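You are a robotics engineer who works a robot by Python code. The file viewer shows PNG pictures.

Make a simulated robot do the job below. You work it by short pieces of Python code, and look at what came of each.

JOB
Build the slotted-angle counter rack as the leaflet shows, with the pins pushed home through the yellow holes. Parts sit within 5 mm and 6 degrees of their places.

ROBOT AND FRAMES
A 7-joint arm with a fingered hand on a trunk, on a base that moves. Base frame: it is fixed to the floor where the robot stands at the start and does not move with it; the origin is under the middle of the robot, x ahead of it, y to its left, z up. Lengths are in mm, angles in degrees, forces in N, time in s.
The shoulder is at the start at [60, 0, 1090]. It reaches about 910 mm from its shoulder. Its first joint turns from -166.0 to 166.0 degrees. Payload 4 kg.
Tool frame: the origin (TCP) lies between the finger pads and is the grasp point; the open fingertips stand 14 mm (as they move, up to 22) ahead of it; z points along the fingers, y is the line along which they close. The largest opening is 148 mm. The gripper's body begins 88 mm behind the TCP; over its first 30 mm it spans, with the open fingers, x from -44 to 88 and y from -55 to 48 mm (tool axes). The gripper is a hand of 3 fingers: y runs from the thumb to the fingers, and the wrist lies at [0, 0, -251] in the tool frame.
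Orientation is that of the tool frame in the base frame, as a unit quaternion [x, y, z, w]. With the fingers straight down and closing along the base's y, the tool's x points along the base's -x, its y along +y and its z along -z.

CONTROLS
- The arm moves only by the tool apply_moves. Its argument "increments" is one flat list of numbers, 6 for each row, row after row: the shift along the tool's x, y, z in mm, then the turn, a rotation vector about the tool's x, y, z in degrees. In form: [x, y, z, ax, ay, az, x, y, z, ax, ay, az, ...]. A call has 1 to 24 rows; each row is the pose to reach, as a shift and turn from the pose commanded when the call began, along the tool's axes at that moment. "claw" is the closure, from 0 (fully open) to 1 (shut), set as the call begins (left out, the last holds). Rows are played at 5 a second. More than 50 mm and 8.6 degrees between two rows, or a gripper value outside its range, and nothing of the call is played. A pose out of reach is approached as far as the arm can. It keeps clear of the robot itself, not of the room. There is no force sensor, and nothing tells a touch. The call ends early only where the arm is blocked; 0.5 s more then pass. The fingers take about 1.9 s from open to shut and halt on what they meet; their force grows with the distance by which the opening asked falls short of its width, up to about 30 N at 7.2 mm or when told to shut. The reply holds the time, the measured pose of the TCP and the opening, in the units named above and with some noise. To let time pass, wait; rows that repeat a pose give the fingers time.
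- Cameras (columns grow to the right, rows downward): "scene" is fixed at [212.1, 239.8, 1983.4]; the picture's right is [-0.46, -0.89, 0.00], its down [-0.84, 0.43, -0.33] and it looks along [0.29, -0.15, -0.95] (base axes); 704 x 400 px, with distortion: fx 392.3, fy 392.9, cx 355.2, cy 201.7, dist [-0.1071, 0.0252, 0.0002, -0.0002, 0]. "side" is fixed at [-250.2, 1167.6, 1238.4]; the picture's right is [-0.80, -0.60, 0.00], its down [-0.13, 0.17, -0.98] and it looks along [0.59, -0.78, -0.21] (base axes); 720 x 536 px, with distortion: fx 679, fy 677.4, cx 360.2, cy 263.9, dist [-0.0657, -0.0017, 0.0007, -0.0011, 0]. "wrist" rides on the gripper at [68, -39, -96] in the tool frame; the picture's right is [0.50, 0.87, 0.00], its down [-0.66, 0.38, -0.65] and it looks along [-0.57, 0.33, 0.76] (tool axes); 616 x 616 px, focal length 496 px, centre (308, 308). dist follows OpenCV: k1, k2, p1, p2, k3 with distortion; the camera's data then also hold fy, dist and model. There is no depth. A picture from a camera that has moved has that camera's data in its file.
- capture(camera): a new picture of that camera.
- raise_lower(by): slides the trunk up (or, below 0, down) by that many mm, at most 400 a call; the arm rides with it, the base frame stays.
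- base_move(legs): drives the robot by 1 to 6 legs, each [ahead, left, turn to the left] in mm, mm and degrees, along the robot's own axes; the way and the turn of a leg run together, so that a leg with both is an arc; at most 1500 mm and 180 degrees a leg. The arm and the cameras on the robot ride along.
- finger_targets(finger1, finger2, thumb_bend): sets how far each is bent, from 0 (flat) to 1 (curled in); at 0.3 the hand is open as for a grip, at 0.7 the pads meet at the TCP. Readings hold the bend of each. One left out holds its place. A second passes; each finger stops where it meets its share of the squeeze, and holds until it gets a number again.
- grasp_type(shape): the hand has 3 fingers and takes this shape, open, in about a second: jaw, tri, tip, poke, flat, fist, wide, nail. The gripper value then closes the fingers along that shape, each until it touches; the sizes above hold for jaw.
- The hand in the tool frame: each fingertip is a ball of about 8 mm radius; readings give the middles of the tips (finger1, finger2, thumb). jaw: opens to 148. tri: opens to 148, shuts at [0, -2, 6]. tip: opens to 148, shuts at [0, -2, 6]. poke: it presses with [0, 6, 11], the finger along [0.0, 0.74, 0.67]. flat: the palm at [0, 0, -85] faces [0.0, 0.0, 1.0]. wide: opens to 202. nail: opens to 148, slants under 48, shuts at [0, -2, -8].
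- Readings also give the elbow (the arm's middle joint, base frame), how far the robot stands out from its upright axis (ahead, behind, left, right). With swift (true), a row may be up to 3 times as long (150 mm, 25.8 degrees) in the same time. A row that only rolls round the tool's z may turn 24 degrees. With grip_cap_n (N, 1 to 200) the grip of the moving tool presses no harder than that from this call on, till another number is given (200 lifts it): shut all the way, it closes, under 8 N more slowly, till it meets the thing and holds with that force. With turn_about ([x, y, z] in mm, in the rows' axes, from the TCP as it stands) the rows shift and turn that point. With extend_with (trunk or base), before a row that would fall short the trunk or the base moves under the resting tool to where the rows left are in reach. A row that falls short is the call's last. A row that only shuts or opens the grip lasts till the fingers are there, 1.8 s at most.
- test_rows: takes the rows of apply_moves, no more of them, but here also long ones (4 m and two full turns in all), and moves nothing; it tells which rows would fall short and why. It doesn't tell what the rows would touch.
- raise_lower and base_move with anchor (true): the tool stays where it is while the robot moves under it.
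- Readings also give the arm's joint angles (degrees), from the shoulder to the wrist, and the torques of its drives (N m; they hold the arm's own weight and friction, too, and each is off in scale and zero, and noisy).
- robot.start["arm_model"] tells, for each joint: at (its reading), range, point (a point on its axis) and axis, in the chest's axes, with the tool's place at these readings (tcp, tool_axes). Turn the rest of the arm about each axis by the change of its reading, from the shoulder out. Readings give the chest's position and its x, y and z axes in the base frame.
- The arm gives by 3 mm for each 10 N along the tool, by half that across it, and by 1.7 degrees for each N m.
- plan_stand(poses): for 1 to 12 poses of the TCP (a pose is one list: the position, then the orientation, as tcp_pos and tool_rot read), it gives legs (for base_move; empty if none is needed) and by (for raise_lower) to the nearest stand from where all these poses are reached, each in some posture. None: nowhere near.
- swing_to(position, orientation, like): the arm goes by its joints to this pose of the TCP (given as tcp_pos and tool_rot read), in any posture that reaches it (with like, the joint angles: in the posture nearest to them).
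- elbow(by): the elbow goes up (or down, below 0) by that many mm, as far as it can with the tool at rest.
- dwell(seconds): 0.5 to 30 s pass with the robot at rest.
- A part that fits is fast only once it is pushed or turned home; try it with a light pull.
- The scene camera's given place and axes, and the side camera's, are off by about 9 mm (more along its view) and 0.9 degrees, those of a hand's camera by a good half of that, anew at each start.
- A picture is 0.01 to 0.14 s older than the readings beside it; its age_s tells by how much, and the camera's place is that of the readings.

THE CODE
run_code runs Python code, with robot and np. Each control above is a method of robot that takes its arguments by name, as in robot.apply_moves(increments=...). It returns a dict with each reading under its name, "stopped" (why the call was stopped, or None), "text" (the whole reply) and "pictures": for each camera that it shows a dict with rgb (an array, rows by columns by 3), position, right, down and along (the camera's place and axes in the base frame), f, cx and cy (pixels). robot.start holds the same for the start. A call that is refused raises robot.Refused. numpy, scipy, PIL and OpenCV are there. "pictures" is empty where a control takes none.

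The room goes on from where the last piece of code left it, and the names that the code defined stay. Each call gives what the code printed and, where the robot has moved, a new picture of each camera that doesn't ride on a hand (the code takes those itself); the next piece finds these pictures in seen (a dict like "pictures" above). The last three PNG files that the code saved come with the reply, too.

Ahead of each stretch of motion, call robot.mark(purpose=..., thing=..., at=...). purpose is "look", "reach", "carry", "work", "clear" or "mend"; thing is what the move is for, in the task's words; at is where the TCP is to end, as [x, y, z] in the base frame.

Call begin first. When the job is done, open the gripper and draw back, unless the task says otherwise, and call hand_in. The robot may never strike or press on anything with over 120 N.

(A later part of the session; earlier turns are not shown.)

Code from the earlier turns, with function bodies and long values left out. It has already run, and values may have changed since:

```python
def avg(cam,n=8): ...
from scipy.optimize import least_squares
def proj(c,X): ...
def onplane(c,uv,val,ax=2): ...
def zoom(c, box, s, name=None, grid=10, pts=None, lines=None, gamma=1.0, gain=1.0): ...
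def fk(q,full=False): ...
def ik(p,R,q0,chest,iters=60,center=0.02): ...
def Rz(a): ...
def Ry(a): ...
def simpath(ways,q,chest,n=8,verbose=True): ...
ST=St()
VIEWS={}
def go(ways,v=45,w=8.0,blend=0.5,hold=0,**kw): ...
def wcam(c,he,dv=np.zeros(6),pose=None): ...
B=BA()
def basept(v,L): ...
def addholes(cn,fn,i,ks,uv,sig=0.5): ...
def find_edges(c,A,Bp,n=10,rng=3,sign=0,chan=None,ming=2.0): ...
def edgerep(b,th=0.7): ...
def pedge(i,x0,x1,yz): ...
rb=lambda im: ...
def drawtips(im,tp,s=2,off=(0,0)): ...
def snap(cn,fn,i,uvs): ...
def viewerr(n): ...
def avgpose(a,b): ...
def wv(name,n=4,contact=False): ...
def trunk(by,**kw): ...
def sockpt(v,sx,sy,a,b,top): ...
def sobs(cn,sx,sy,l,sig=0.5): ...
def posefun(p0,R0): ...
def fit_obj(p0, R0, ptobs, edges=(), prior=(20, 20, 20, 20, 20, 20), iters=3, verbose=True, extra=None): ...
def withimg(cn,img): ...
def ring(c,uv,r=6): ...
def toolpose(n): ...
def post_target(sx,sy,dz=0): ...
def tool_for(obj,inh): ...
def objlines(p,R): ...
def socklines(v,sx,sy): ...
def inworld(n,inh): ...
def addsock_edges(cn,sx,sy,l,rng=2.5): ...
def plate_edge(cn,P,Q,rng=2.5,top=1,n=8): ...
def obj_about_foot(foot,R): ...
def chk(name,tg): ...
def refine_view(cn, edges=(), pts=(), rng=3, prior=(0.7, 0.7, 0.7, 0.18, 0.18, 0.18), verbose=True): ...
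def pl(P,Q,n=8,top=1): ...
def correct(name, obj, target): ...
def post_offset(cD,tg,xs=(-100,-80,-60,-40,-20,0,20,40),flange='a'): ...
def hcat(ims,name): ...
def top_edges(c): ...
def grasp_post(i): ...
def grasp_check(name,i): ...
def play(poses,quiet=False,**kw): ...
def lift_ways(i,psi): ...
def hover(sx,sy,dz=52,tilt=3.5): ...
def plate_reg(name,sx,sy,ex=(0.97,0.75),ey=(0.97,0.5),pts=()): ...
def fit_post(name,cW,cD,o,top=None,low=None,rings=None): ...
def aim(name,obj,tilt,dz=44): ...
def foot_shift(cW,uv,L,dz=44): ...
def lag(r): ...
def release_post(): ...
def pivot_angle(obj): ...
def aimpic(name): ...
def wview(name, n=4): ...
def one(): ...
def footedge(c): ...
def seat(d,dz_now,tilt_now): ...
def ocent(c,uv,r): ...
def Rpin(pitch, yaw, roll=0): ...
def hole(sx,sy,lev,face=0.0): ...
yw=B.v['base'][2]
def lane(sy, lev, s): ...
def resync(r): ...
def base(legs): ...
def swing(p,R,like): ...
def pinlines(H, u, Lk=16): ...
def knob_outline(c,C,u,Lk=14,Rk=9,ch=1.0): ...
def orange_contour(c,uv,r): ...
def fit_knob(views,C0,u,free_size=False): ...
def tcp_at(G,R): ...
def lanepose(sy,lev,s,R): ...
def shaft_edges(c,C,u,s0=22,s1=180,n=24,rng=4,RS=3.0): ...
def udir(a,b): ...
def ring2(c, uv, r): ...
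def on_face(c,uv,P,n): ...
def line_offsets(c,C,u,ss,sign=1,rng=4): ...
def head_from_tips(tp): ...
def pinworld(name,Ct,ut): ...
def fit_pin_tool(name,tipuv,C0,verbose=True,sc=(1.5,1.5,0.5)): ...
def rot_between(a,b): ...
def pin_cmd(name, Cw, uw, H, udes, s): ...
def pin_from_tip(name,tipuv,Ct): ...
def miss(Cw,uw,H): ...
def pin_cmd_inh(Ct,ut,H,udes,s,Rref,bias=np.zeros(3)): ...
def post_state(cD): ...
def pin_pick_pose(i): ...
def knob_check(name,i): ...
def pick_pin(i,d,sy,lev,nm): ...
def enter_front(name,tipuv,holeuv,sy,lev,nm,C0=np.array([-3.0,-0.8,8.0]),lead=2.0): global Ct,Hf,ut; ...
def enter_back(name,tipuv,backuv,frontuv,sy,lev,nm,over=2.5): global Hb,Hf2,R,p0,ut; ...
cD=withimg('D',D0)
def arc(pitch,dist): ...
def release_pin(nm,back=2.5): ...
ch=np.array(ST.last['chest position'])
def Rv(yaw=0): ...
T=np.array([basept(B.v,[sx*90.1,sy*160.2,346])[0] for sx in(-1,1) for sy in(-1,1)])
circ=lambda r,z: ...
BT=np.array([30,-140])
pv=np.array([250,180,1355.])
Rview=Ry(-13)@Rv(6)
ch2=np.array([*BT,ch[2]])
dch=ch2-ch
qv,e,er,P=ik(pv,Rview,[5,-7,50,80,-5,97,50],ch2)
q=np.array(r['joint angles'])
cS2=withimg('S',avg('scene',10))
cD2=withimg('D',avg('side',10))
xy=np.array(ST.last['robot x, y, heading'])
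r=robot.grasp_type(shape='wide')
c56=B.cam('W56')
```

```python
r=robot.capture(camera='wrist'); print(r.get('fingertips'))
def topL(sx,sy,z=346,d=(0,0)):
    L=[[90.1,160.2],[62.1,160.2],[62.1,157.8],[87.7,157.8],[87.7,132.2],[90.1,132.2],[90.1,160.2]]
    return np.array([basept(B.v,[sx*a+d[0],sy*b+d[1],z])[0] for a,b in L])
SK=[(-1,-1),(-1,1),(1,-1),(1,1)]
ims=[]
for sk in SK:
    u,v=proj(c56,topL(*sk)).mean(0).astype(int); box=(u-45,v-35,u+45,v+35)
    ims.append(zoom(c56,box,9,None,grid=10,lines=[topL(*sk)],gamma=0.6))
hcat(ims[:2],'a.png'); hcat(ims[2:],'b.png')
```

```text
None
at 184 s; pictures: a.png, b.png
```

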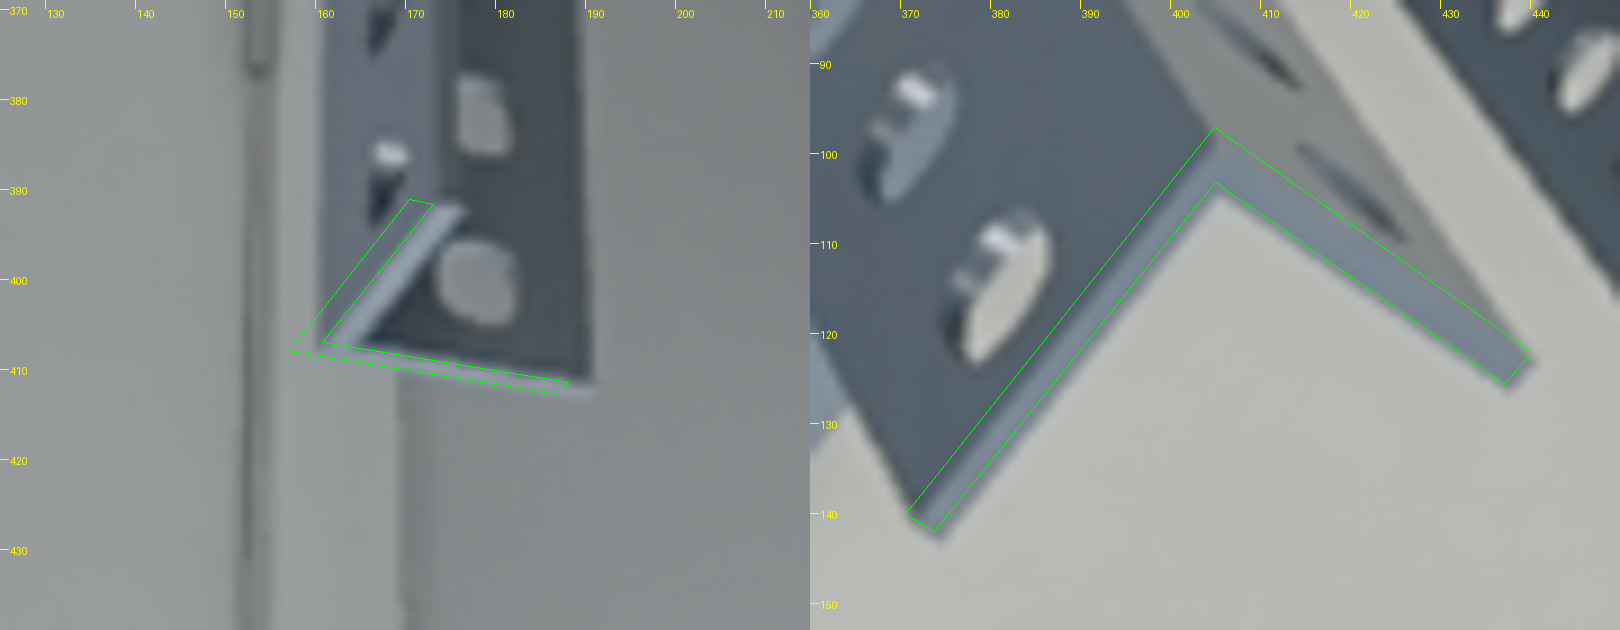

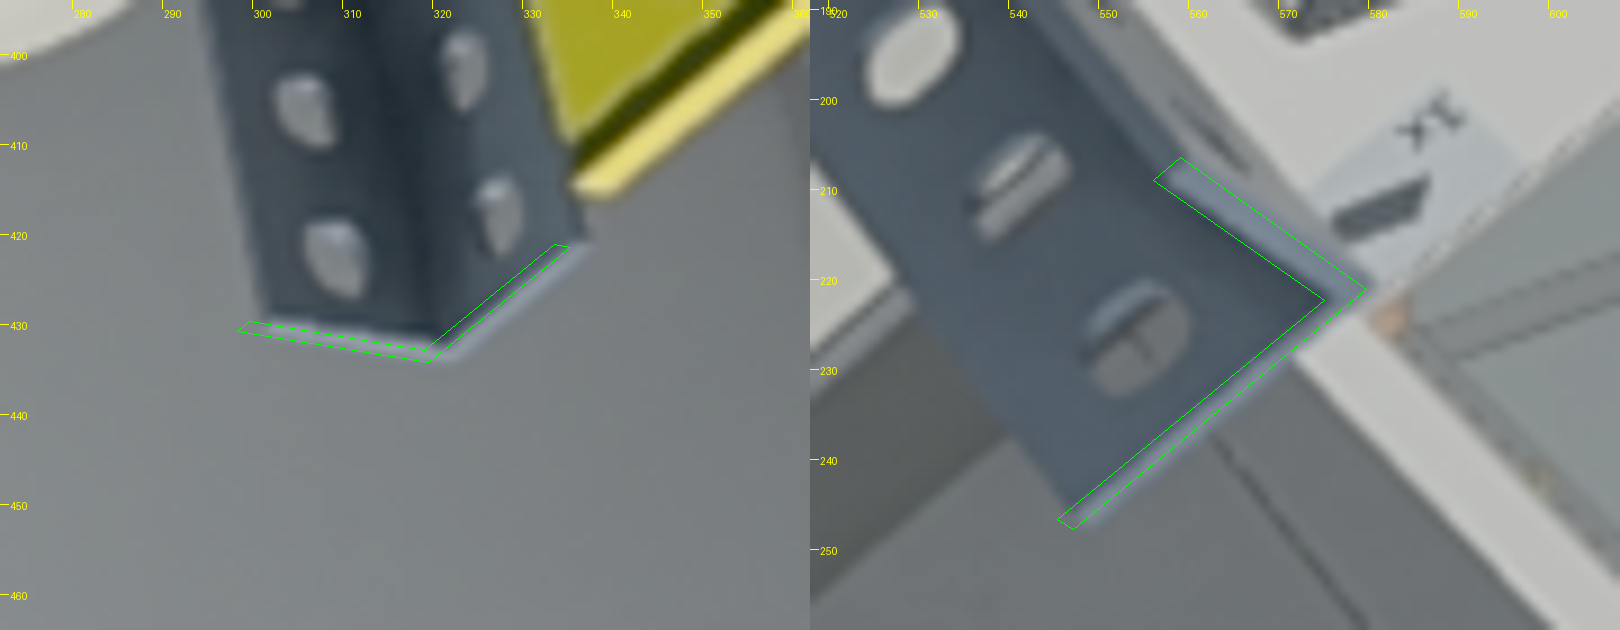

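```python
def postpt(sk,a,b,z,d):
    f=(np.asarray(z,float)-26)/320.
    return basept(B.v,np.c_[sk[0]*a+d[0]*f,sk[1]*b+d[1]*f,z+0*f])
LV=[(90.1,160.2),(62.1,160.2),(62.1,157.8),(87.7,132.2),(90.1,132.2)]
def sil_edges(c,sk,d,zs=(60,340),n=24,rng=3,ming=4):
    z=np.array([200.]); X=np.array([postpt(sk,a,b,z,d)[0] for a,b in LV]); uv=proj(c,X)
    t=proj(c,X[0]+[0,0,5])[0]-uv[0]; t/=np.linalg.norm(t); s=(uv-uv[0])@np.array([-t[1],t[0]])
    out=[]
    for i,sg in((np.argmin(s),-1),(np.argmax(s),1)):
        a,b=LV[i]; P=postpt(sk,a,b,np.array(zs,float),d)
        f=find_edges(c,P[0],P[1],n,rng,sign=sg,ming=ming)
        if f: out.append((sk,a,b,np.array([zs[0]+(zs[1]-zs[0])*x[0] for x in f]),np.array([x[1] for x in f]),np.array([x[2] for x in f])))
    return out
D4={sk:np.zeros(2) for sk in SK}
for nm,c in(('W',c56),('D',cD2),('S',cS2)):
    for sk in SK:
        for e in sil_edges(c,sk,D4[sk],rng=4 if nm=='W' else 2):
            _,a,b,z,P,N=e; X=postpt(sk,a,b,z,D4[sk]); r_=((P-proj(c,X))*N).sum(1)*((X-c['position'])@c['along'])/c['f']
            print(nm,sk,(a,b),len(z),'mm off low/mid/high',[np.round(np.median(r_[(z>=l)&(z<h)]),1) for l,h in((60,150),(150,250),(250,350))])
```

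```text
W (-1, -1) (62.1, 157.8) 24 mm off low/mid/high [np.float64(-2.5), np.float64(-2.6), np.float64(-2.6)]
W (-1, -1) (90.1, 160.2) 23 mm off low/mid/high [np.float64(-3.1), np.float64(-2.9), np.float64(-3.0)]
numpy/_core/fromnumeric.py:3860: RuntimeWarning: Mean of empty slice.
  return _methods._mean(a, axis=axis, dtype=dtype,
W (-1, 1) (62.1, 160.2) 12 mm off low/mid/high [np.float64(nan), np.float64(1.0), np.float64(0.1)]
W (-1, 1) (90.1, 132.2) 18 mm off low/mid/high [np.float64(-0.3), np.float64(-0.2), np.float64(-0.2)]
W (1, -1) (90.1, 132.2) 18 mm off low/mid/high [np.float64(-2.4), np.float64(-2.5), np.float64(-2.4)]
W (1, -1) (62.1, 160.2) 24 mm off low/mid/high [np.float64(-3.6), np.float64(-3.6), np.float64(-3.1)]
W (1, 1) (90.1, 160.2) 18 mm off low/mid/high [np.float64(3.7), np.float64(3.7), np.float64(-1.0)]
W (1, 1) (87.7, 132.2) 23 mm off low/mid/high [np.float64(-1.7), np.float64(-1.5), np.float64(-1.3)]
D (-1, -1) (62.1, 157.8) 24 mm off low/mid/high [np.float64(-1.3), np.float64(-1.6), np.float64(-1.5)]
D (-1, -1) (90.1, 160.2) 24 mm off low/mid/high [np.float64(-1.7), np.float64(-1.7), np.float64(-1.7)]
D (-1, 1) (62.1, 160.2) 19 mm off low/mid/high [np.float64(-0.1), np.float64(0.0), np.float64(-0.3)]
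D (-1, 1) (90.1, 132.2) 2 mm off low/mid/high [np.float64(-0.3), np.float64(nan), np.float64(nan)]
D (1, -1) (90.1, 132.2) 18 mm off low/mid/high [np.float64(-1.9), np.float64(-2.2), np.float64(-2.0)]
D (1, -1) (62.1, 160.2) 24 mm off low/mid/high [np.float64(-1.5), np.float64(-1.8), np.float64(-1.8)]
D (1, 1) (90.1, 160.2) 20 mm off low/mid/high [np.float64(0.0), np.float64(-0.2), np.float64(0.2)]
D (1, 1) (62.1, 157.8) 22 mm off low/mid/high [np.float64(-0.8), np.float64(-0.7), np.float64(-0.5)]
S (-1, -1) (62.1, 157.8) 24 mm off low/mid/high [np.float64(-1.4), np.float64(-1.5), np.float64(-1.9)]
S (-1, -1) (90.1, 160.2) 20 mm off low/mid/high [np.float64(-2.3), np.float64(-0.3), np.float64(-2.2)]
S (-1, 1) (62.1, 160.2) 8 mm off low/mid/high [np.float64(nan), np.float64(nan), np.float64(3.7)]
S (-1, 1) (90.1, 132.2) 5 mm off low/mid/high [np.float64(4.6), np.float64(nan), np.float64(nan)]
S (1, -1) (90.1, 132.2) 21 mm off low/mid/high [np.float64(-1.4), np.float64(-0.5), np.float64(-1.7)]
S (1, -1) (62.1, 160.2) 21 mm off low/mid/high [np.float64(-2.6), np.float64(-2.8), np.float64(-3.0)]
S (1, 1) (90.1, 160.2) 23 mm off low/mid/high [np.float64(5.1), np.float64(4.5), np.float64(-0.3)]
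S (1, 1) (87.7, 132.2) 24 mm off low/mid/high [np.float64(-0.8), np.float64(-1.1), np.float64(-0.8)]
at 184 s; pictures: none, as the robot has not moved
```

```python
def fit_rack(wnames,fixed,iters=2,rngW=4,rngF=2,lean=0.25,verbose=True,zs=(60,340),plate=True):
    b0=B.v['base'].copy(); nW=len(wnames)
    x=np.r_[np.zeros(3),np.zeros(8),np.concatenate([B.v['v'+n] for n in wnames]) if nW else []]
    def setx(x):
        B.v['base']=b0+x[:3]; 
        for i,n in enumerate(wnames): B.v['v'+n]=x[11+6*i:17+6*i].copy()
        return {sk:x[3+2*i:5+2*i] for i,sk in enumerate(SK)},[B.cam(n) for n in wnames]+list(fixed)
    PE=[((-1,-.75),(-1,.75)),((1,-.75),(1,.75)),((-.55,-1),(.55,-1)),((-.55,1),(.55,1))]
    for it in range(iters):
        D,cams=setx(x); E=[];F=[]
        for ci,c in enumerate(cams):
            rg=(rngW if ci<nW else rngF) if it==0 else 1.25
            for sk in SK:
                for e in sil_edges(c,sk,D[sk],rng=rg,zs=zs): E.append((ci,)+e)
            if plate:
              loc=Rz(B.v['base'][2]).T@(c['position']-basept(B.v,[0,0,0])[0]); bd=B.v['bd']
              for P,Q in PE:
                top=0 if (P[0]*loc[0]>bd[0] if P[0]==Q[0] else P[1]*loc[1]>bd[1]) else 1
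                A_,B_,_=pl(P,Q,top=top); f=find_edges(c,A_,B_,14,rg,ming=4)
                if f: F.append((ci,P,Q,top,np.array([k[0] for k in f]),np.array([k[1] for k in f]),np.array([k[2] for k in f])))
        def res(x,det=False):
            D,cams=setx(x); o=[x[:3]/[5,5,2],x[3:11]/lean,x[11:]/np.tile([1,1,1,.25,.25,.25],nW)]
            for ci,sk,a,b,z,P,N in E:
                e=((P-proj(cams[ci],postpt(sk,a,b,z,D[sk])))*N).sum(1); o.append(np.sign(e)*np.sqrt(np.log1p((e/.3)**2))*0.5)
                if det: print(ci,sk,len(e),np.median(e).round(2),end=' | ')
            for ci,P_,Q_,top,t,P,N in F:
                A_,B_,_=pl(P_,Q_,top=top); e=((P-proj(cams[ci],A_+(B_-A_)*t[:,None]))*N).sum(1); o.append(np.sign(e)*np.sqrt(np.log1p((e/.3)**2))*0.5)
                if det: print(ci,'plate',P_,len(e),np.median(e).round(2),end=' | ')
            return np.concatenate(o)
        x=least_squares(res,x).x
    res(x,verbose); D,_=setx(x)
    print('\nbase',B.v['base'],'change',x[:3],'leans',{k:np.round(v,1).tolist() for k,v in D.items()},'views',x[11:])
    return D
base_old=B.v['base'].copy()
D4=fit_rack(['W56'],[cD2,cS2],iters=3,lean=0.6)
c56=B.cam('W56')
ims=[]
for sk in SK:
    u,v=proj(c56,topL(*sk)).mean(0).astype(int); box=(u-45,v-30,u+45,v+30)
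    ims.append(zoom(c56,box,5,None,grid=10,lines=[topL(*sk,d=D4[sk])],gamma=0.6))
hcat(ims,'a.png')
```

```text
0 (-1, -1) 24 0.24 | 0 (-1, -1) 22 -0.13 | 0 (-1, 1) 7 -0.01 | 0 (-1, 1) 18 0.1 | 0 (1, -1) 18 0.35 | 0 (1, -1) 22 -0.27 | 0 (1, 1) 20 0.32 | 0 (1, 1) 23 -0.13 | 1 (-1, -1) 24 0.13 | 1 (-1, -1) 23 0.0 | 1 (-1, 1) 19 -0.01 | 1 (-1, 1) 3 -0.26 | 1 (1, -1) 15 -0.13 | 1 (1, -1) 23 0.12 | 1 (1, 1) 20 0.31 | 1 (1, 1) 22 0.0 | 2 (-1, -1) 24 0.0 | 2 (-1, -1) 19 -0.25 | 2 (-1, 1) 2 0.36 | 2 (1, -1) 20 0.12 | 2 (1, -1) 22 -0.38 | 2 (1, 1) 16 0.24 | 2 (1, 1) 24 -0.13 | 0 plate (-1, -0.75) 5 0.23 | 0 plate (1, -0.75) 10 0.08 | 0 plate (-0.55, -1) 12 -0.43 | 0 plate (-0.55, 1) 1 -0.27 | 1 plate (-1, -0.75) 14 0.49 | 1 plate (1, -0.75) 10 -0.25 | 1 plate (-0.55, -1) 11 -0.01 | 1 plate (-0.55, 1) 14 0.36 | 2 plate (-1, -0.75) 14 -0.26 | 2 plate (1, -0.75) 14 -0.0 | 2 plate (-0.55, -1) 14 -0.89 | 2 plate (-0.55, 1) 14 -0.27 | 
base [431.96  38.24   1.8 ] change [1.11 0.18 0.31] leans {(-1, -1): [-0.0, -0.1], (-1, 1): [0.1, -0.2], (1, -1): [0.1, -0.0], (1, 1): [-0.2, 0.0]} views [-0.7   0.58  0.94 -0.13 -0.   -0.08]
at 184 s; pictures: a.png
```

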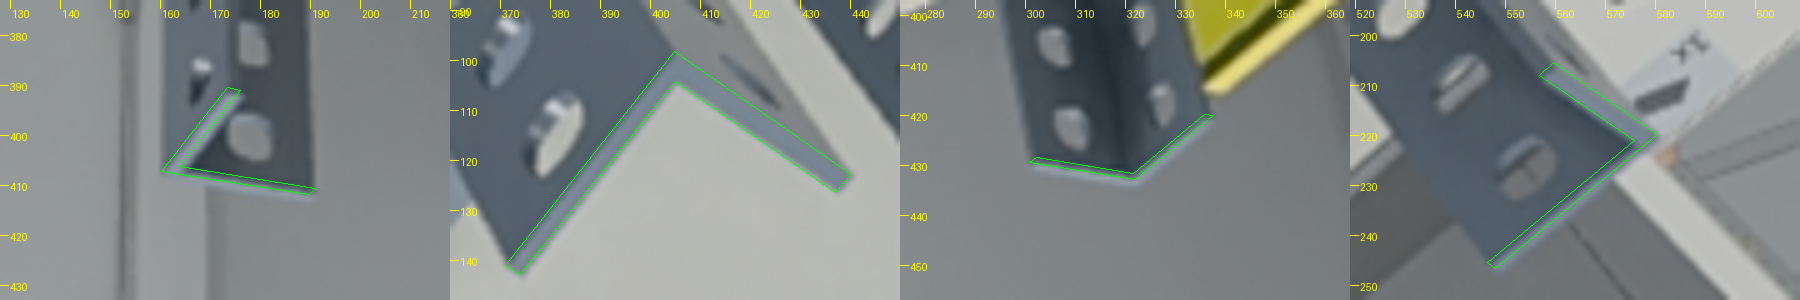

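```python
yw=B.v['base'][2]; ax=Rz(yw)[:,0]; ay=Rz(yw)[:,1]
robot.mark(purpose='reach',thing='first tray',at=[722,-238,900])
r=go([(np.array([555,10,1262.]),Rv(0))],v=45,w=6,claw=0.12)
print(r['fingertips'],r['gripper_width'],r['bend'])
wv('W57',n=8); c57=B.cam('W57')
TC0=np.array([[610.5,-81.4,917],[609,-393,917],[778,-395,917],[787,-87,917],[610.5,-81.4,917]])
zoom(c57,(0,0,616,616),2,'a.png',grid=50,pts=TC0,gamma=0.7)
```

```text
t=187.0 stop=None tcp=[ 556.3    9.4 1262.4] err=[ 1.3 -0.6  0.4] rot_err=[ 0.08  0.08 -0.16] w=176.8 q=[  6.  29.  43.  59. -19.  98.  30.]
[[84.7, 48.6, -3.4], [-83.9, 49.1, -3.7], [-0.7, -96.8, -3.0]] 176.8 [0.17, 0.17, 0.1]
settled after 6 captures 1.8
at 187 s; pictures: scene, side, a.png
```

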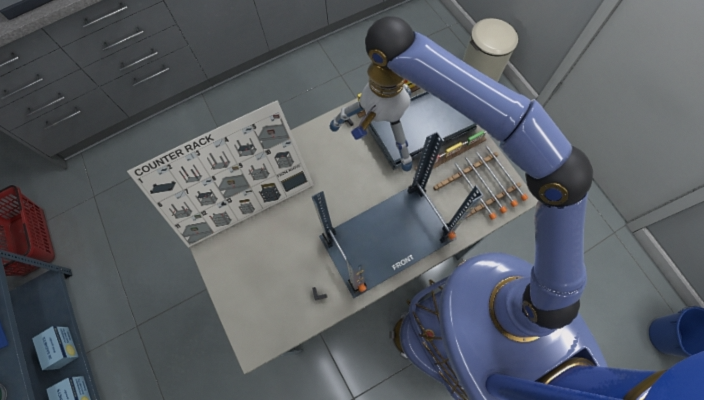

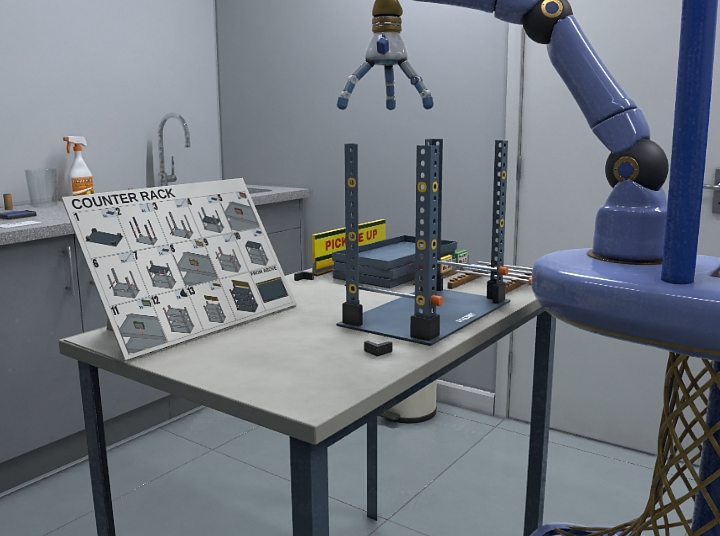

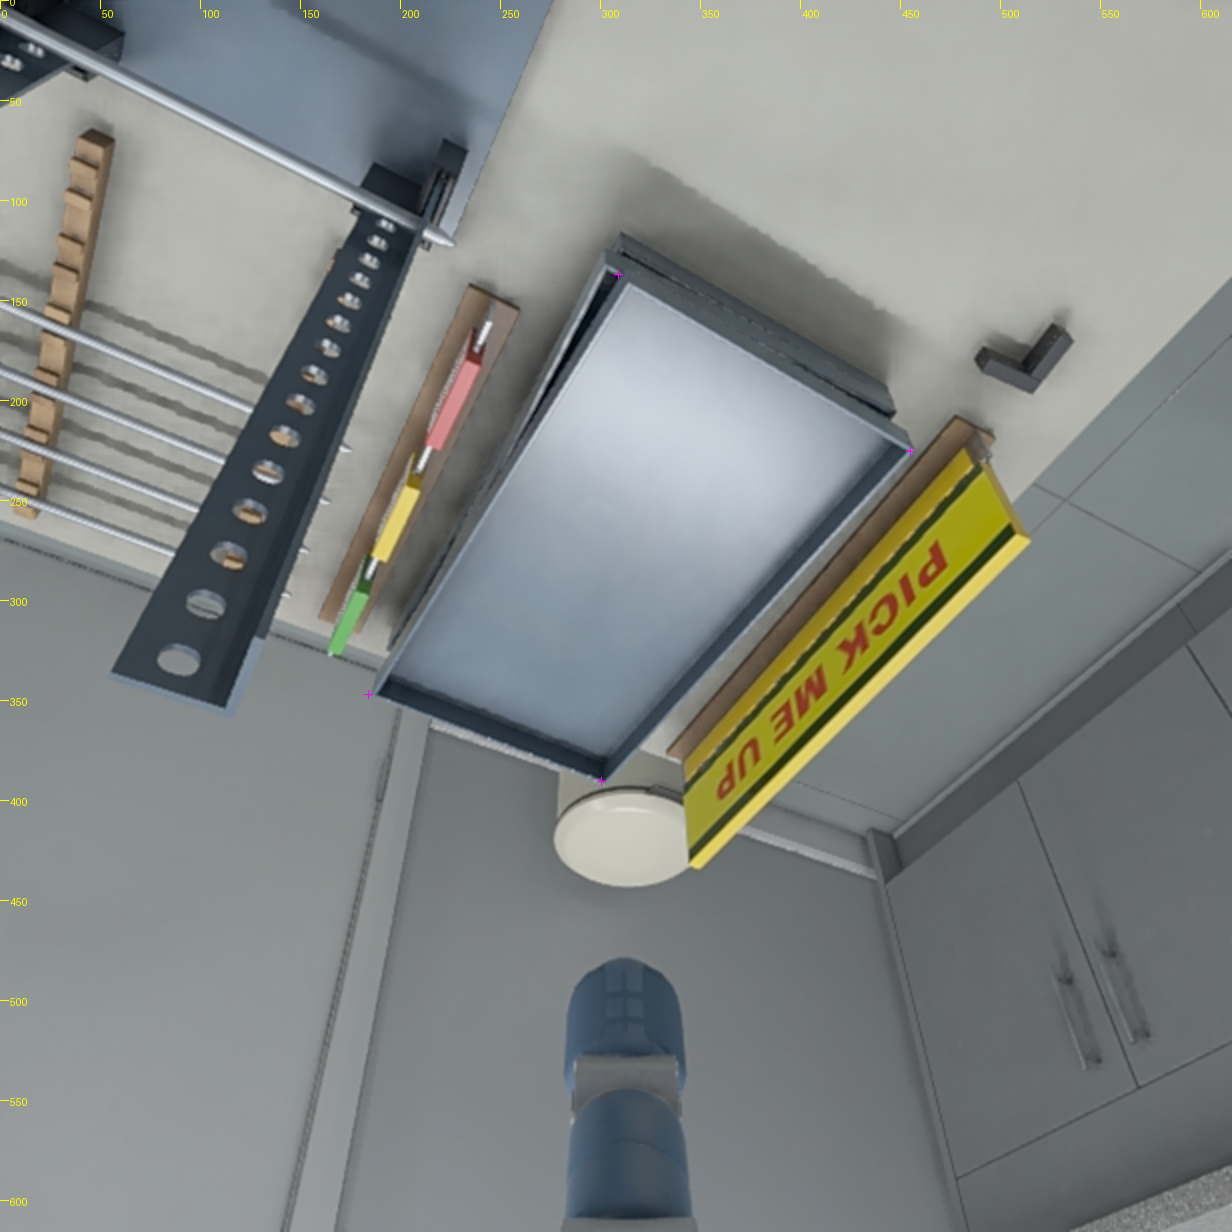

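```python
bx=[(280,105,340,165),(415,180,475,240),(170,310,230,370),(270,350,330,410)]
ims=[zoom(c57,b,14,None,grid=5,gamma=0.6) for b in bx]
hcat(ims[:2],'a.png'); hcat(ims[2:],'b.png')
bx=[(322,228,372,278),(365,240,415,290)]
zoom(cD2,(322,225,462,295),12,'c.png',gamma=0.6,grid=5)
```

```text
at 187 s; pictures: a.png, b.png, c.png
```

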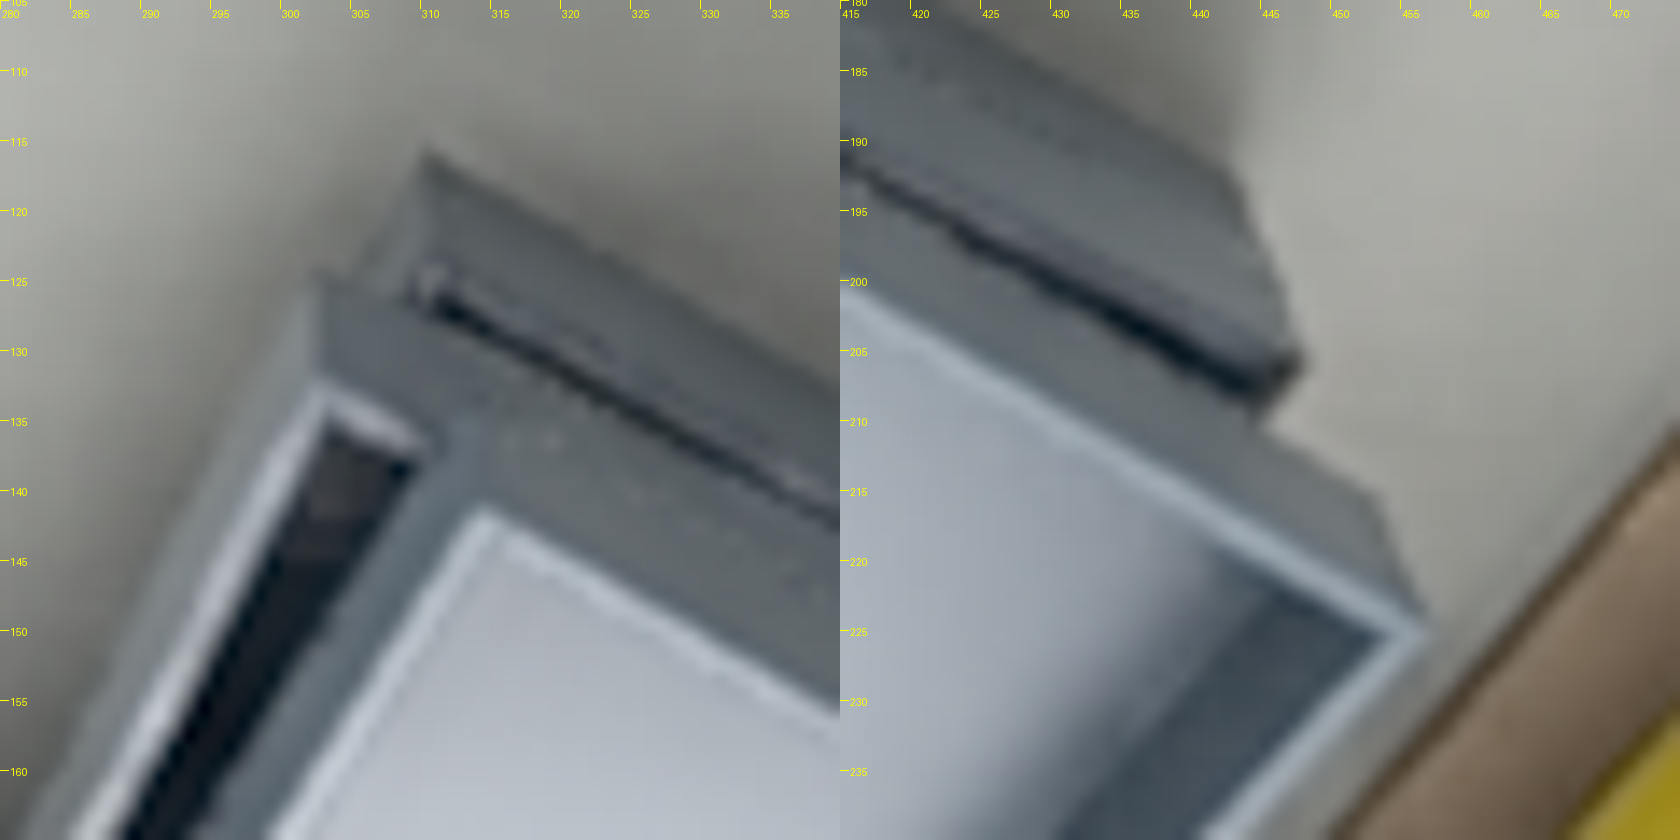

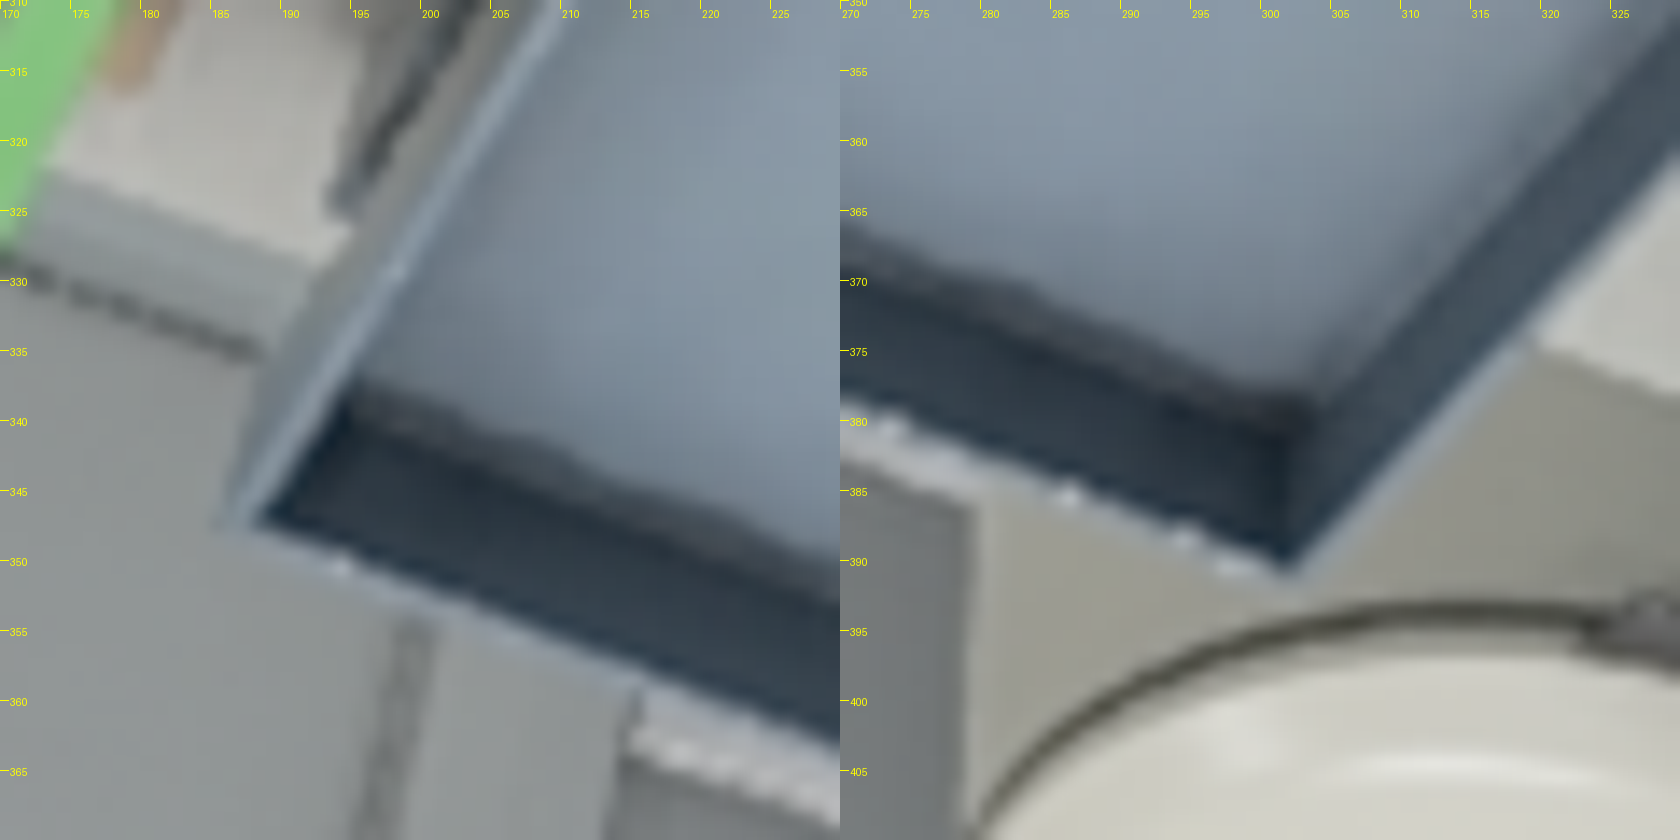

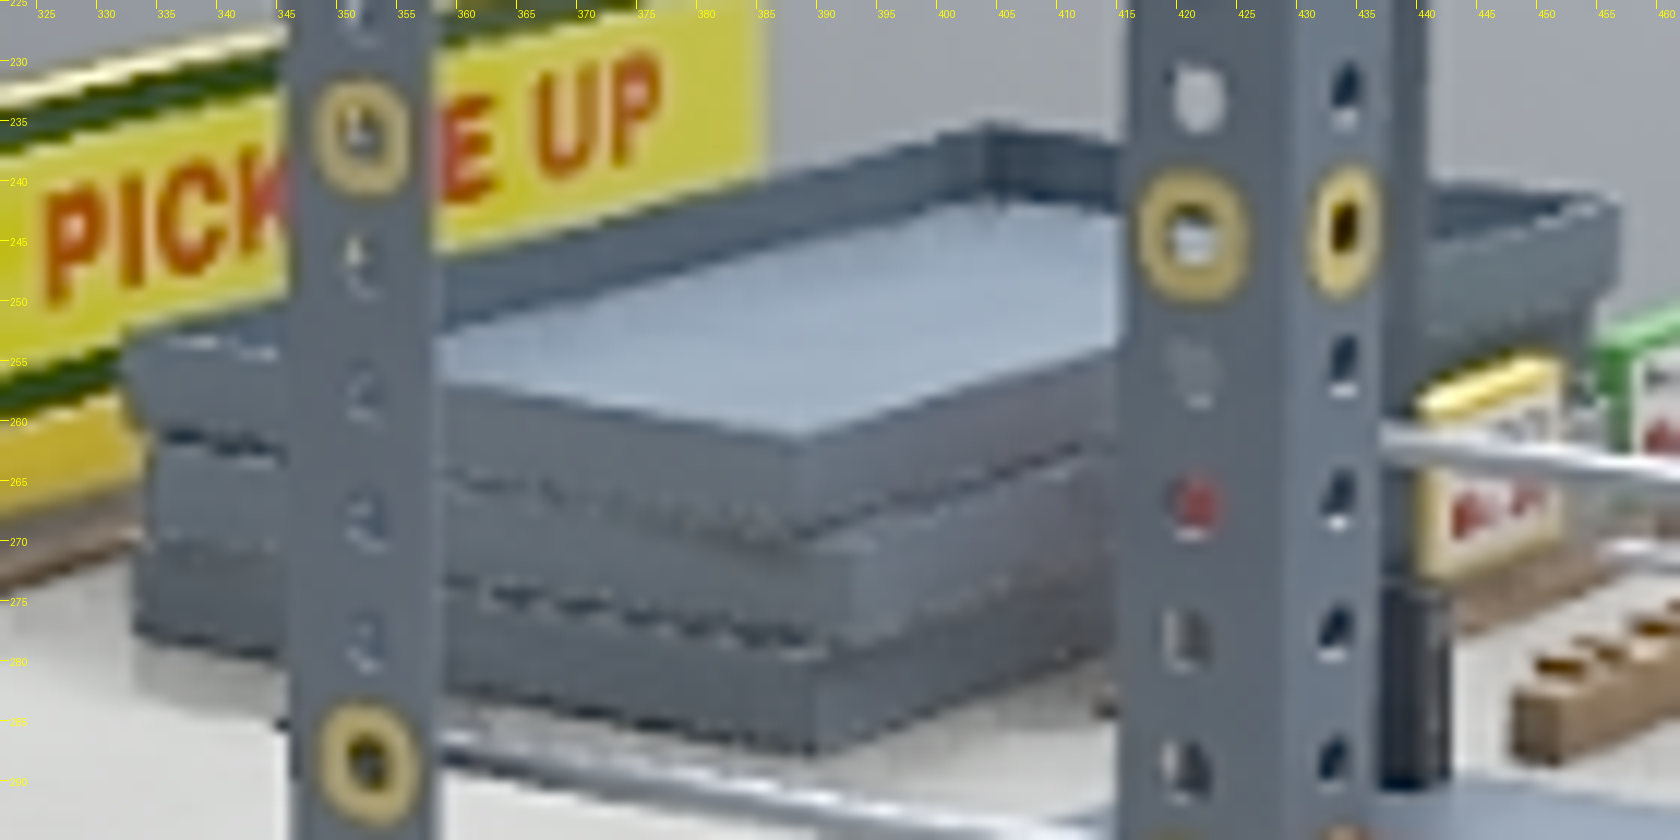

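```python
def traypt(x,L):
    L=np.atleast_2d(np.array(L,float)); return np.array([x[0],x[1],x[3]])+L@Rz(x[2]).T
def traylines(x,a=None,b=None,t=2.0,h=21):
    a=x[4] if a is None else a; b=x[5] if b is None else b
    sq=lambda a,b,z:traypt(x,[[-a,-b,z],[a,-b,z],[a,b,z],[-a,b,z],[-a,-b,z]])
    return [sq(a,b,0),sq(a-t,b-t,0)]
TOB=[('W57',(-1,1),0,(314.2,141.0)),('W57',(1,1),0,(457.2,225.3)),('W57',(-1,-1),0,(185.6,348.0)),('W57',(1,-1),0,(302.3,392.2)),
 ('W57',(-1,1),1,(315.0,144.2)),('W57',(1,1),1,(454.0,225.3)),('W57',(-1,-1),1,(188.4,347.0)),('W57',(1,-1),1,(302.2,390.8)),
 ('D',(-1,1),0,(388.8,261.6)),('D',(1,1),0,(332.3,252.8)),('D',(1,-1),0,(404.5,235.0)),('D',(-1,-1),0,(456.7,241.8))]
def fit_tray(TOB,x0,prior=None,free=(),verbose=True):
    def res(x,det=False):
        o=[]; cams={}
        for i,n in enumerate(free):
            d=x[7+6*i:13+6*i]; cams[n]=wcam(VIEWS[n],B.v['he'],d); o.append(d/[.7,.7,.7,.15,.15,.15])
        for n,s,inner,uv in TOB:
            c=cams.get(n) or B.cam(n); e=proj(c,traypt(x,[s[0]*(x[4]-inner*x[6]),s[1]*(x[5]-inner*x[6]),0]))[0]-uv; o.append(e/0.4)
            if det: print(n,s,inner,e)
        if prior is not None: o.append((x[:7]-x0[:7])/np.array(prior))
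        return np.concatenate(o)
    r=least_squares(res,np.r_[x0[:7],np.zeros(6*len(free))],loss='soft_l1',f_scale=1.5)
    if verbose: res(r.x,True)
    print(r.x,'sd',np.sqrt(np.diag(np.linalg.inv(r.jac.T@r.jac)))[:7]); return r.x
xt=fit_tray(TOB,np.array([697,-238,-1,914,86,155,2.]))
ims=[]
for n,s in[('W56',(-1,1)),('W56',(1,1)),('W56',(-1,-1)),('W14',(-1,-1)),('W7',(-1,-1)),('W0',(1,1)),('W0',(-1,1))]:
    c=B.cam(n); u,v=proj(c,traypt(xt,[s[0]*xt[4],s[1]*xt[5],0]))[0].astype(int)
    ims.append(zoom(c,(u-16,v-16,u+16,v+16),14,None,grid=5,gamma=0.55,pts=traypt(xt,[s[0]*xt[4],s[1]*xt[5],0])))
hcat(ims[:4],'a.png'); hcat(ims[4:],'b.png')
```

```text
W57 (-1, 1) 0 [0.04 0.12]
W57 (1, 1) 0 [-0.25 -0.56]
W57 (-1, -1) 0 [-0.24 -0.23]
W57 (1, -1) 0 [0.35 0.  ]
W57 (-1, 1) 1 [0.05 0.18]
W57 (1, 1) 1 [-0.15  0.09]
W57 (-1, -1) 1 [-0.72  0.34]
W57 (1, -1) 1 [-0.12 -0.02]
D (-1, 1) 0 [-0.82 -0.26]
D (1, 1) 0 [-0.94 -0.13]
D (1, -1) 0 [-1.15  0.38]
D (-1, -1) 0 [-0.24  0.15]
[ 699.59 -239.86   -1.07  916.08   86.    155.9     2.22] sd [0.34 0.53 0.07 0.66 0.25 0.35 0.26]
at 187 s; pictures: a.png, b.png
```

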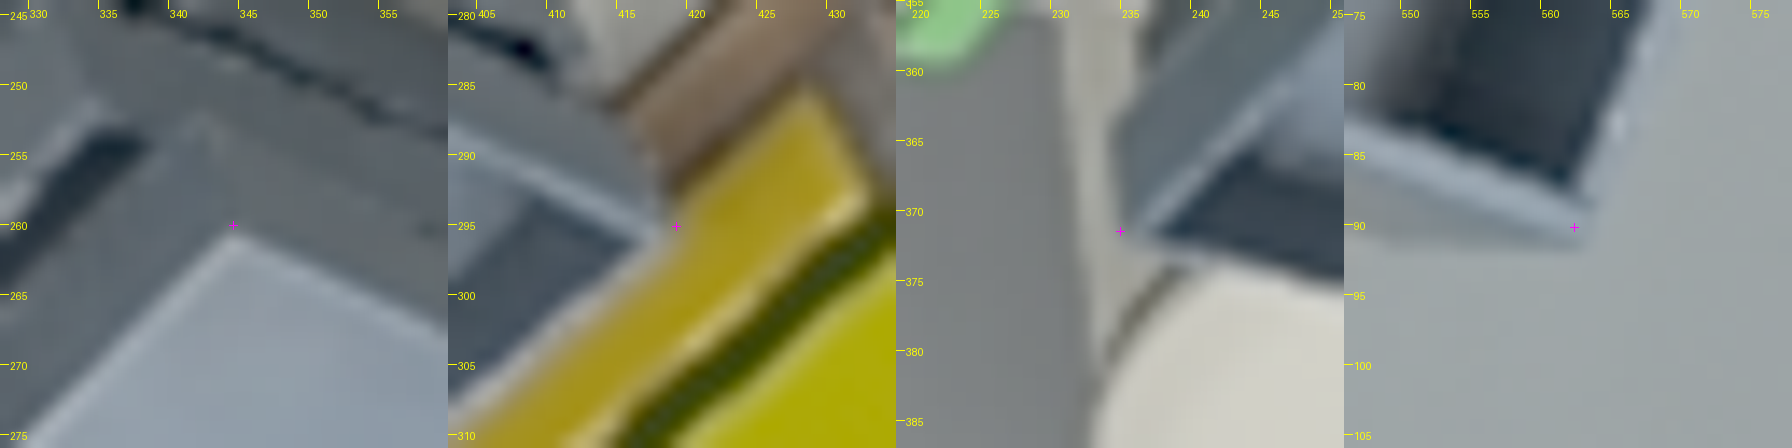

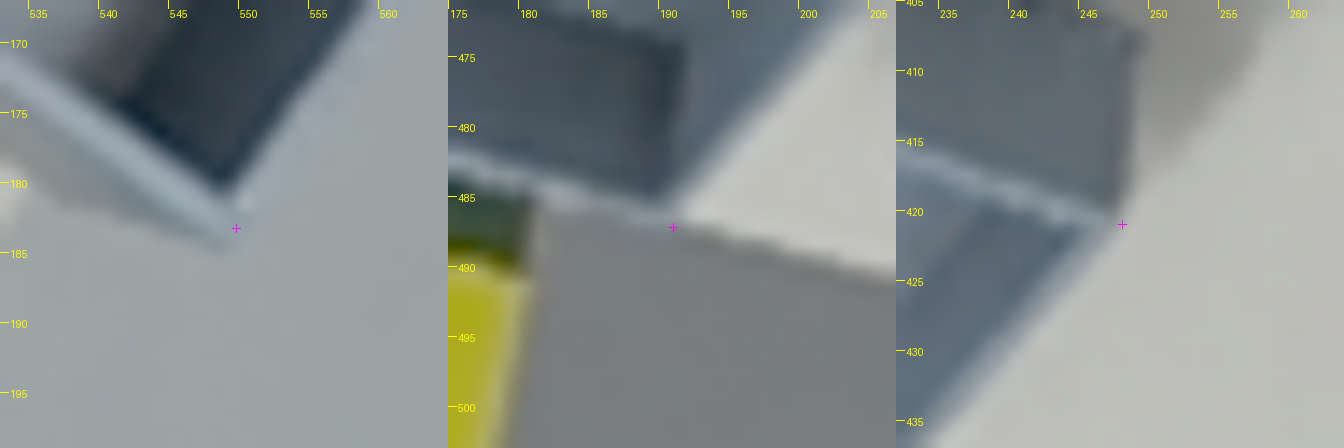

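```python
r=base([[0,-85,0]])
def tray_tcp(xt,z): return np.array([xt[0],xt[1],z])+Rz(xt[2])[:,0]*25.1
Rt1=Rv(xt[2])
q=np.array(r['joint angles']); chn=np.array(r['chest position'])
ways=[(np.array([680,-150,1235.]),Rt1),(np.array([716,-205,1050.]),Rt1)]
simpath(ways+[(tray_tcp(xt,902),Rt1)],q,chn)
r=go(ways,v=45,claw=0.17); print(r['fingertips'],r['elbow'])
wv('W58',n=6); c58=B.cam('W58')
zoom(c58,(0,0,616,616),2,'a.png',grid=50,lines=traylines(xt,t=2.2),gamma=0.7)
```

```text
t=188.5 stop=None tcp=[ 555.9  -75.5 1262.1] err=[0. 0. 0.] rot_err=[0. 0. 0.] w=176.8 q=[  6.  28.  43.  60. -19.  98.  30.]
[32.8, -225.0, 0.1] [29.5, -226.5, 1149.5] [1.0, -0.0016, -0.0001]
[ 680. -150. 1235.] q [ -2.  52.  32.  20. -27. 109.  15.] worst 15.5 elbow [ 373. -196. 1332.] wrist [ 660. -145. 1476.]
[ 716. -205. 1050.] q [-44. 118.  26.   2. -31. 115. -93.] worst 561.4 elbow [281. -19. 963.] wrist [503. 179. 830.]
[ 725. -240.  902.] q [-50. 118.  52.   2.  -4. 115. -72.] worst 1057.2 elbow [251.  12. 972.] wrist [454. 225. 833.]
t=189.8 stop=None tcp=[ 654.3 -135.6 1236. ] err=[-61.7  69.4 186. ] rot_err=[0.16 0.16 0.42] w=156.5 q=[ -5.  55.  35.  12. -31. 116.  13.]
[[79.2, 46.6, -0.5], [-79.2, 46.3, 0.0], [-0.2, -90.5, -0.6]] [378.4, -178.6, 1321.4]
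settled after 3 captures 1.2
at 190 s; pictures: scene, side, a.png
```

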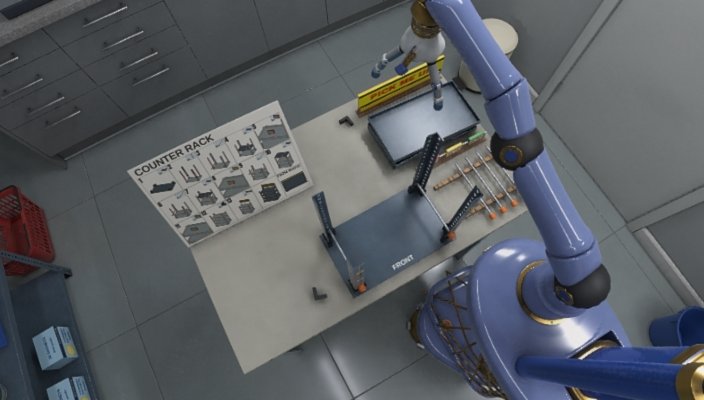

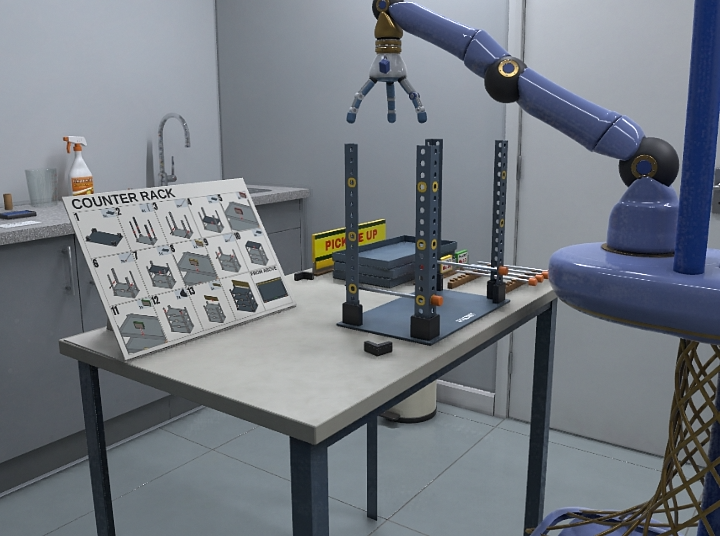

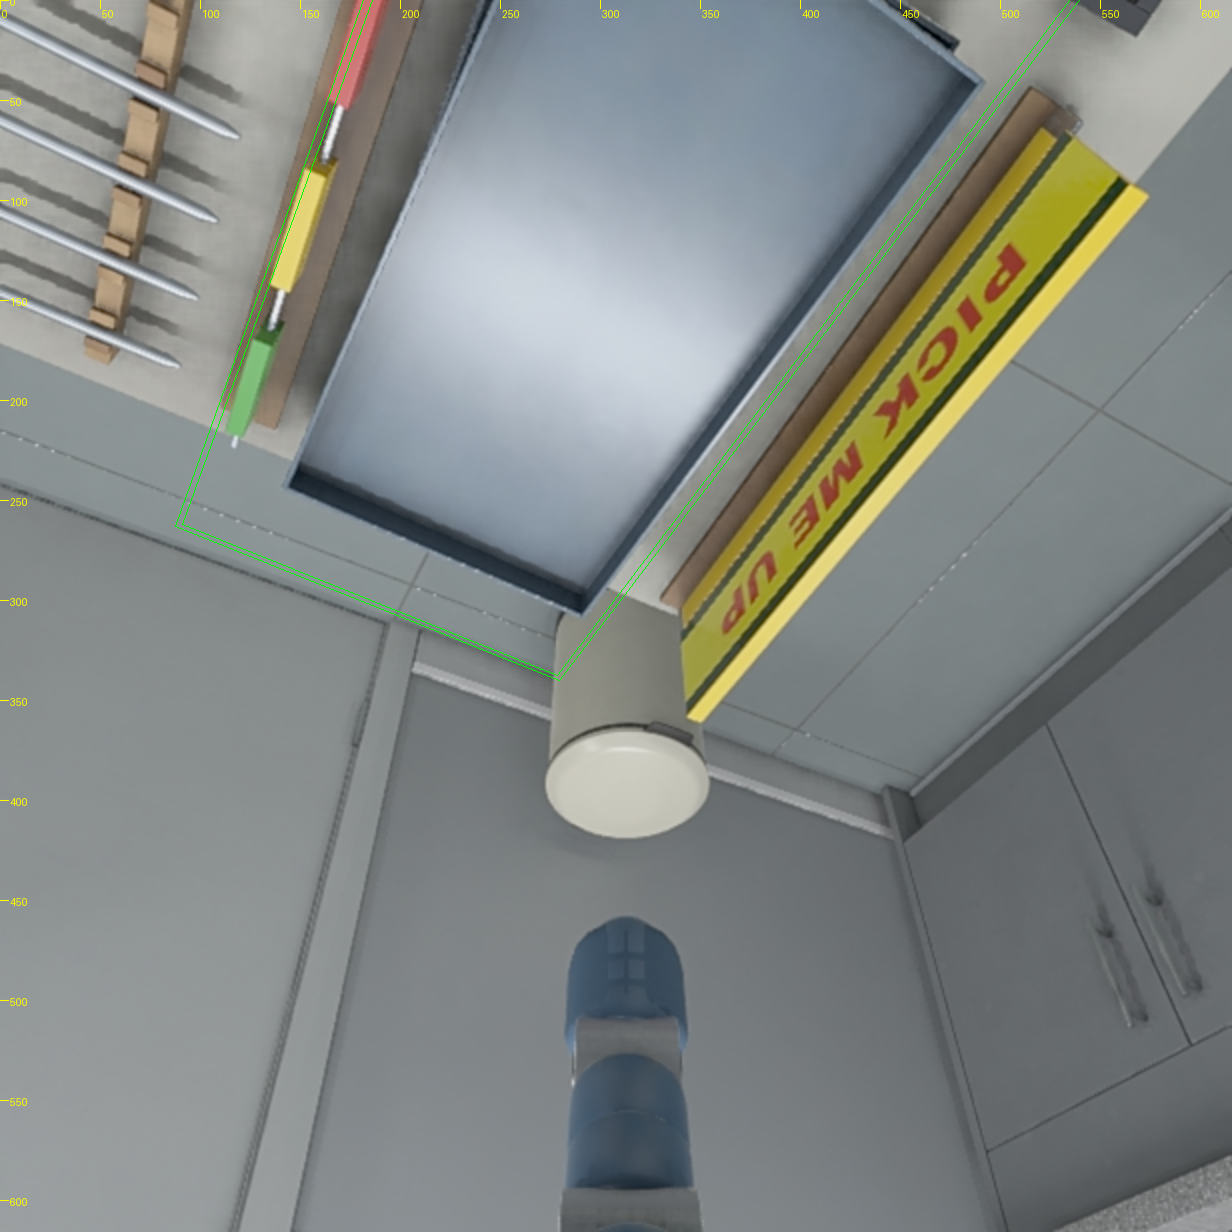

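```python
print(r['text'])
rr=robot.test_rows(increments=[0,0,60,0,0,0, -60,40,180,0,0,0]); print(rr['text']); print(rr.keys())
```

```text
clock: 189.8
tcp_pos: [654.3, -135.6, 1236.0]
tool_rot: [0.711, 0.703, 0.0, -0.002]
gripper_width: 156.5
shape: wide
bend: [0.23, 0.23, 0.19]
fingertips: [[79.2, 46.6, -0.5], [-79.2, 46.3, 0.0], [-0.2, -90.5, -0.6]]
joint angles: [-5.2, 54.6, 35.2, 11.8, -31.2, 115.5, 13.3]
joint torques: [-0.57, -28.91, 1.26, -5.32, -0.09, -0.1, -0.05]
elbow: [378.4, -178.6, 1321.4]
out of reach, approached as far as the arm can: row 4 (row 4: joint 6 at its end (1 is at the shoulder); short by 28.0 mm and 0.0 degrees)
joints allow a turn about the tool's z of: [160.0, -190.0]
trunk travel left (down, up): [-585.0, 5.0]
robot x, y, heading: [32.7, -224.7, 0.1]
stands out: [682.0, 308.0, 324.0, 303.0]
chest position: [29.4, -226.7, 1149.5]
chest axes: [[1.0, -0.0015, -0.0001], [0.0015, 1.0, 0.0001], [0.0001, -0.0001, 1.0]]
every row is in reach
fingertips at the last pose, as now bent (base frame): [[741.0, -118.0, 1056.0], [739.0, -276.0, 1057.0], [602.0, -195.0, 1056.0]]
dict_keys(['stopped', 'text', 'every row is in reach', 'fingertips at the last pose, as now bent (base frame)', 'pictures'])
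at 190 s; pictures: scene, side
```

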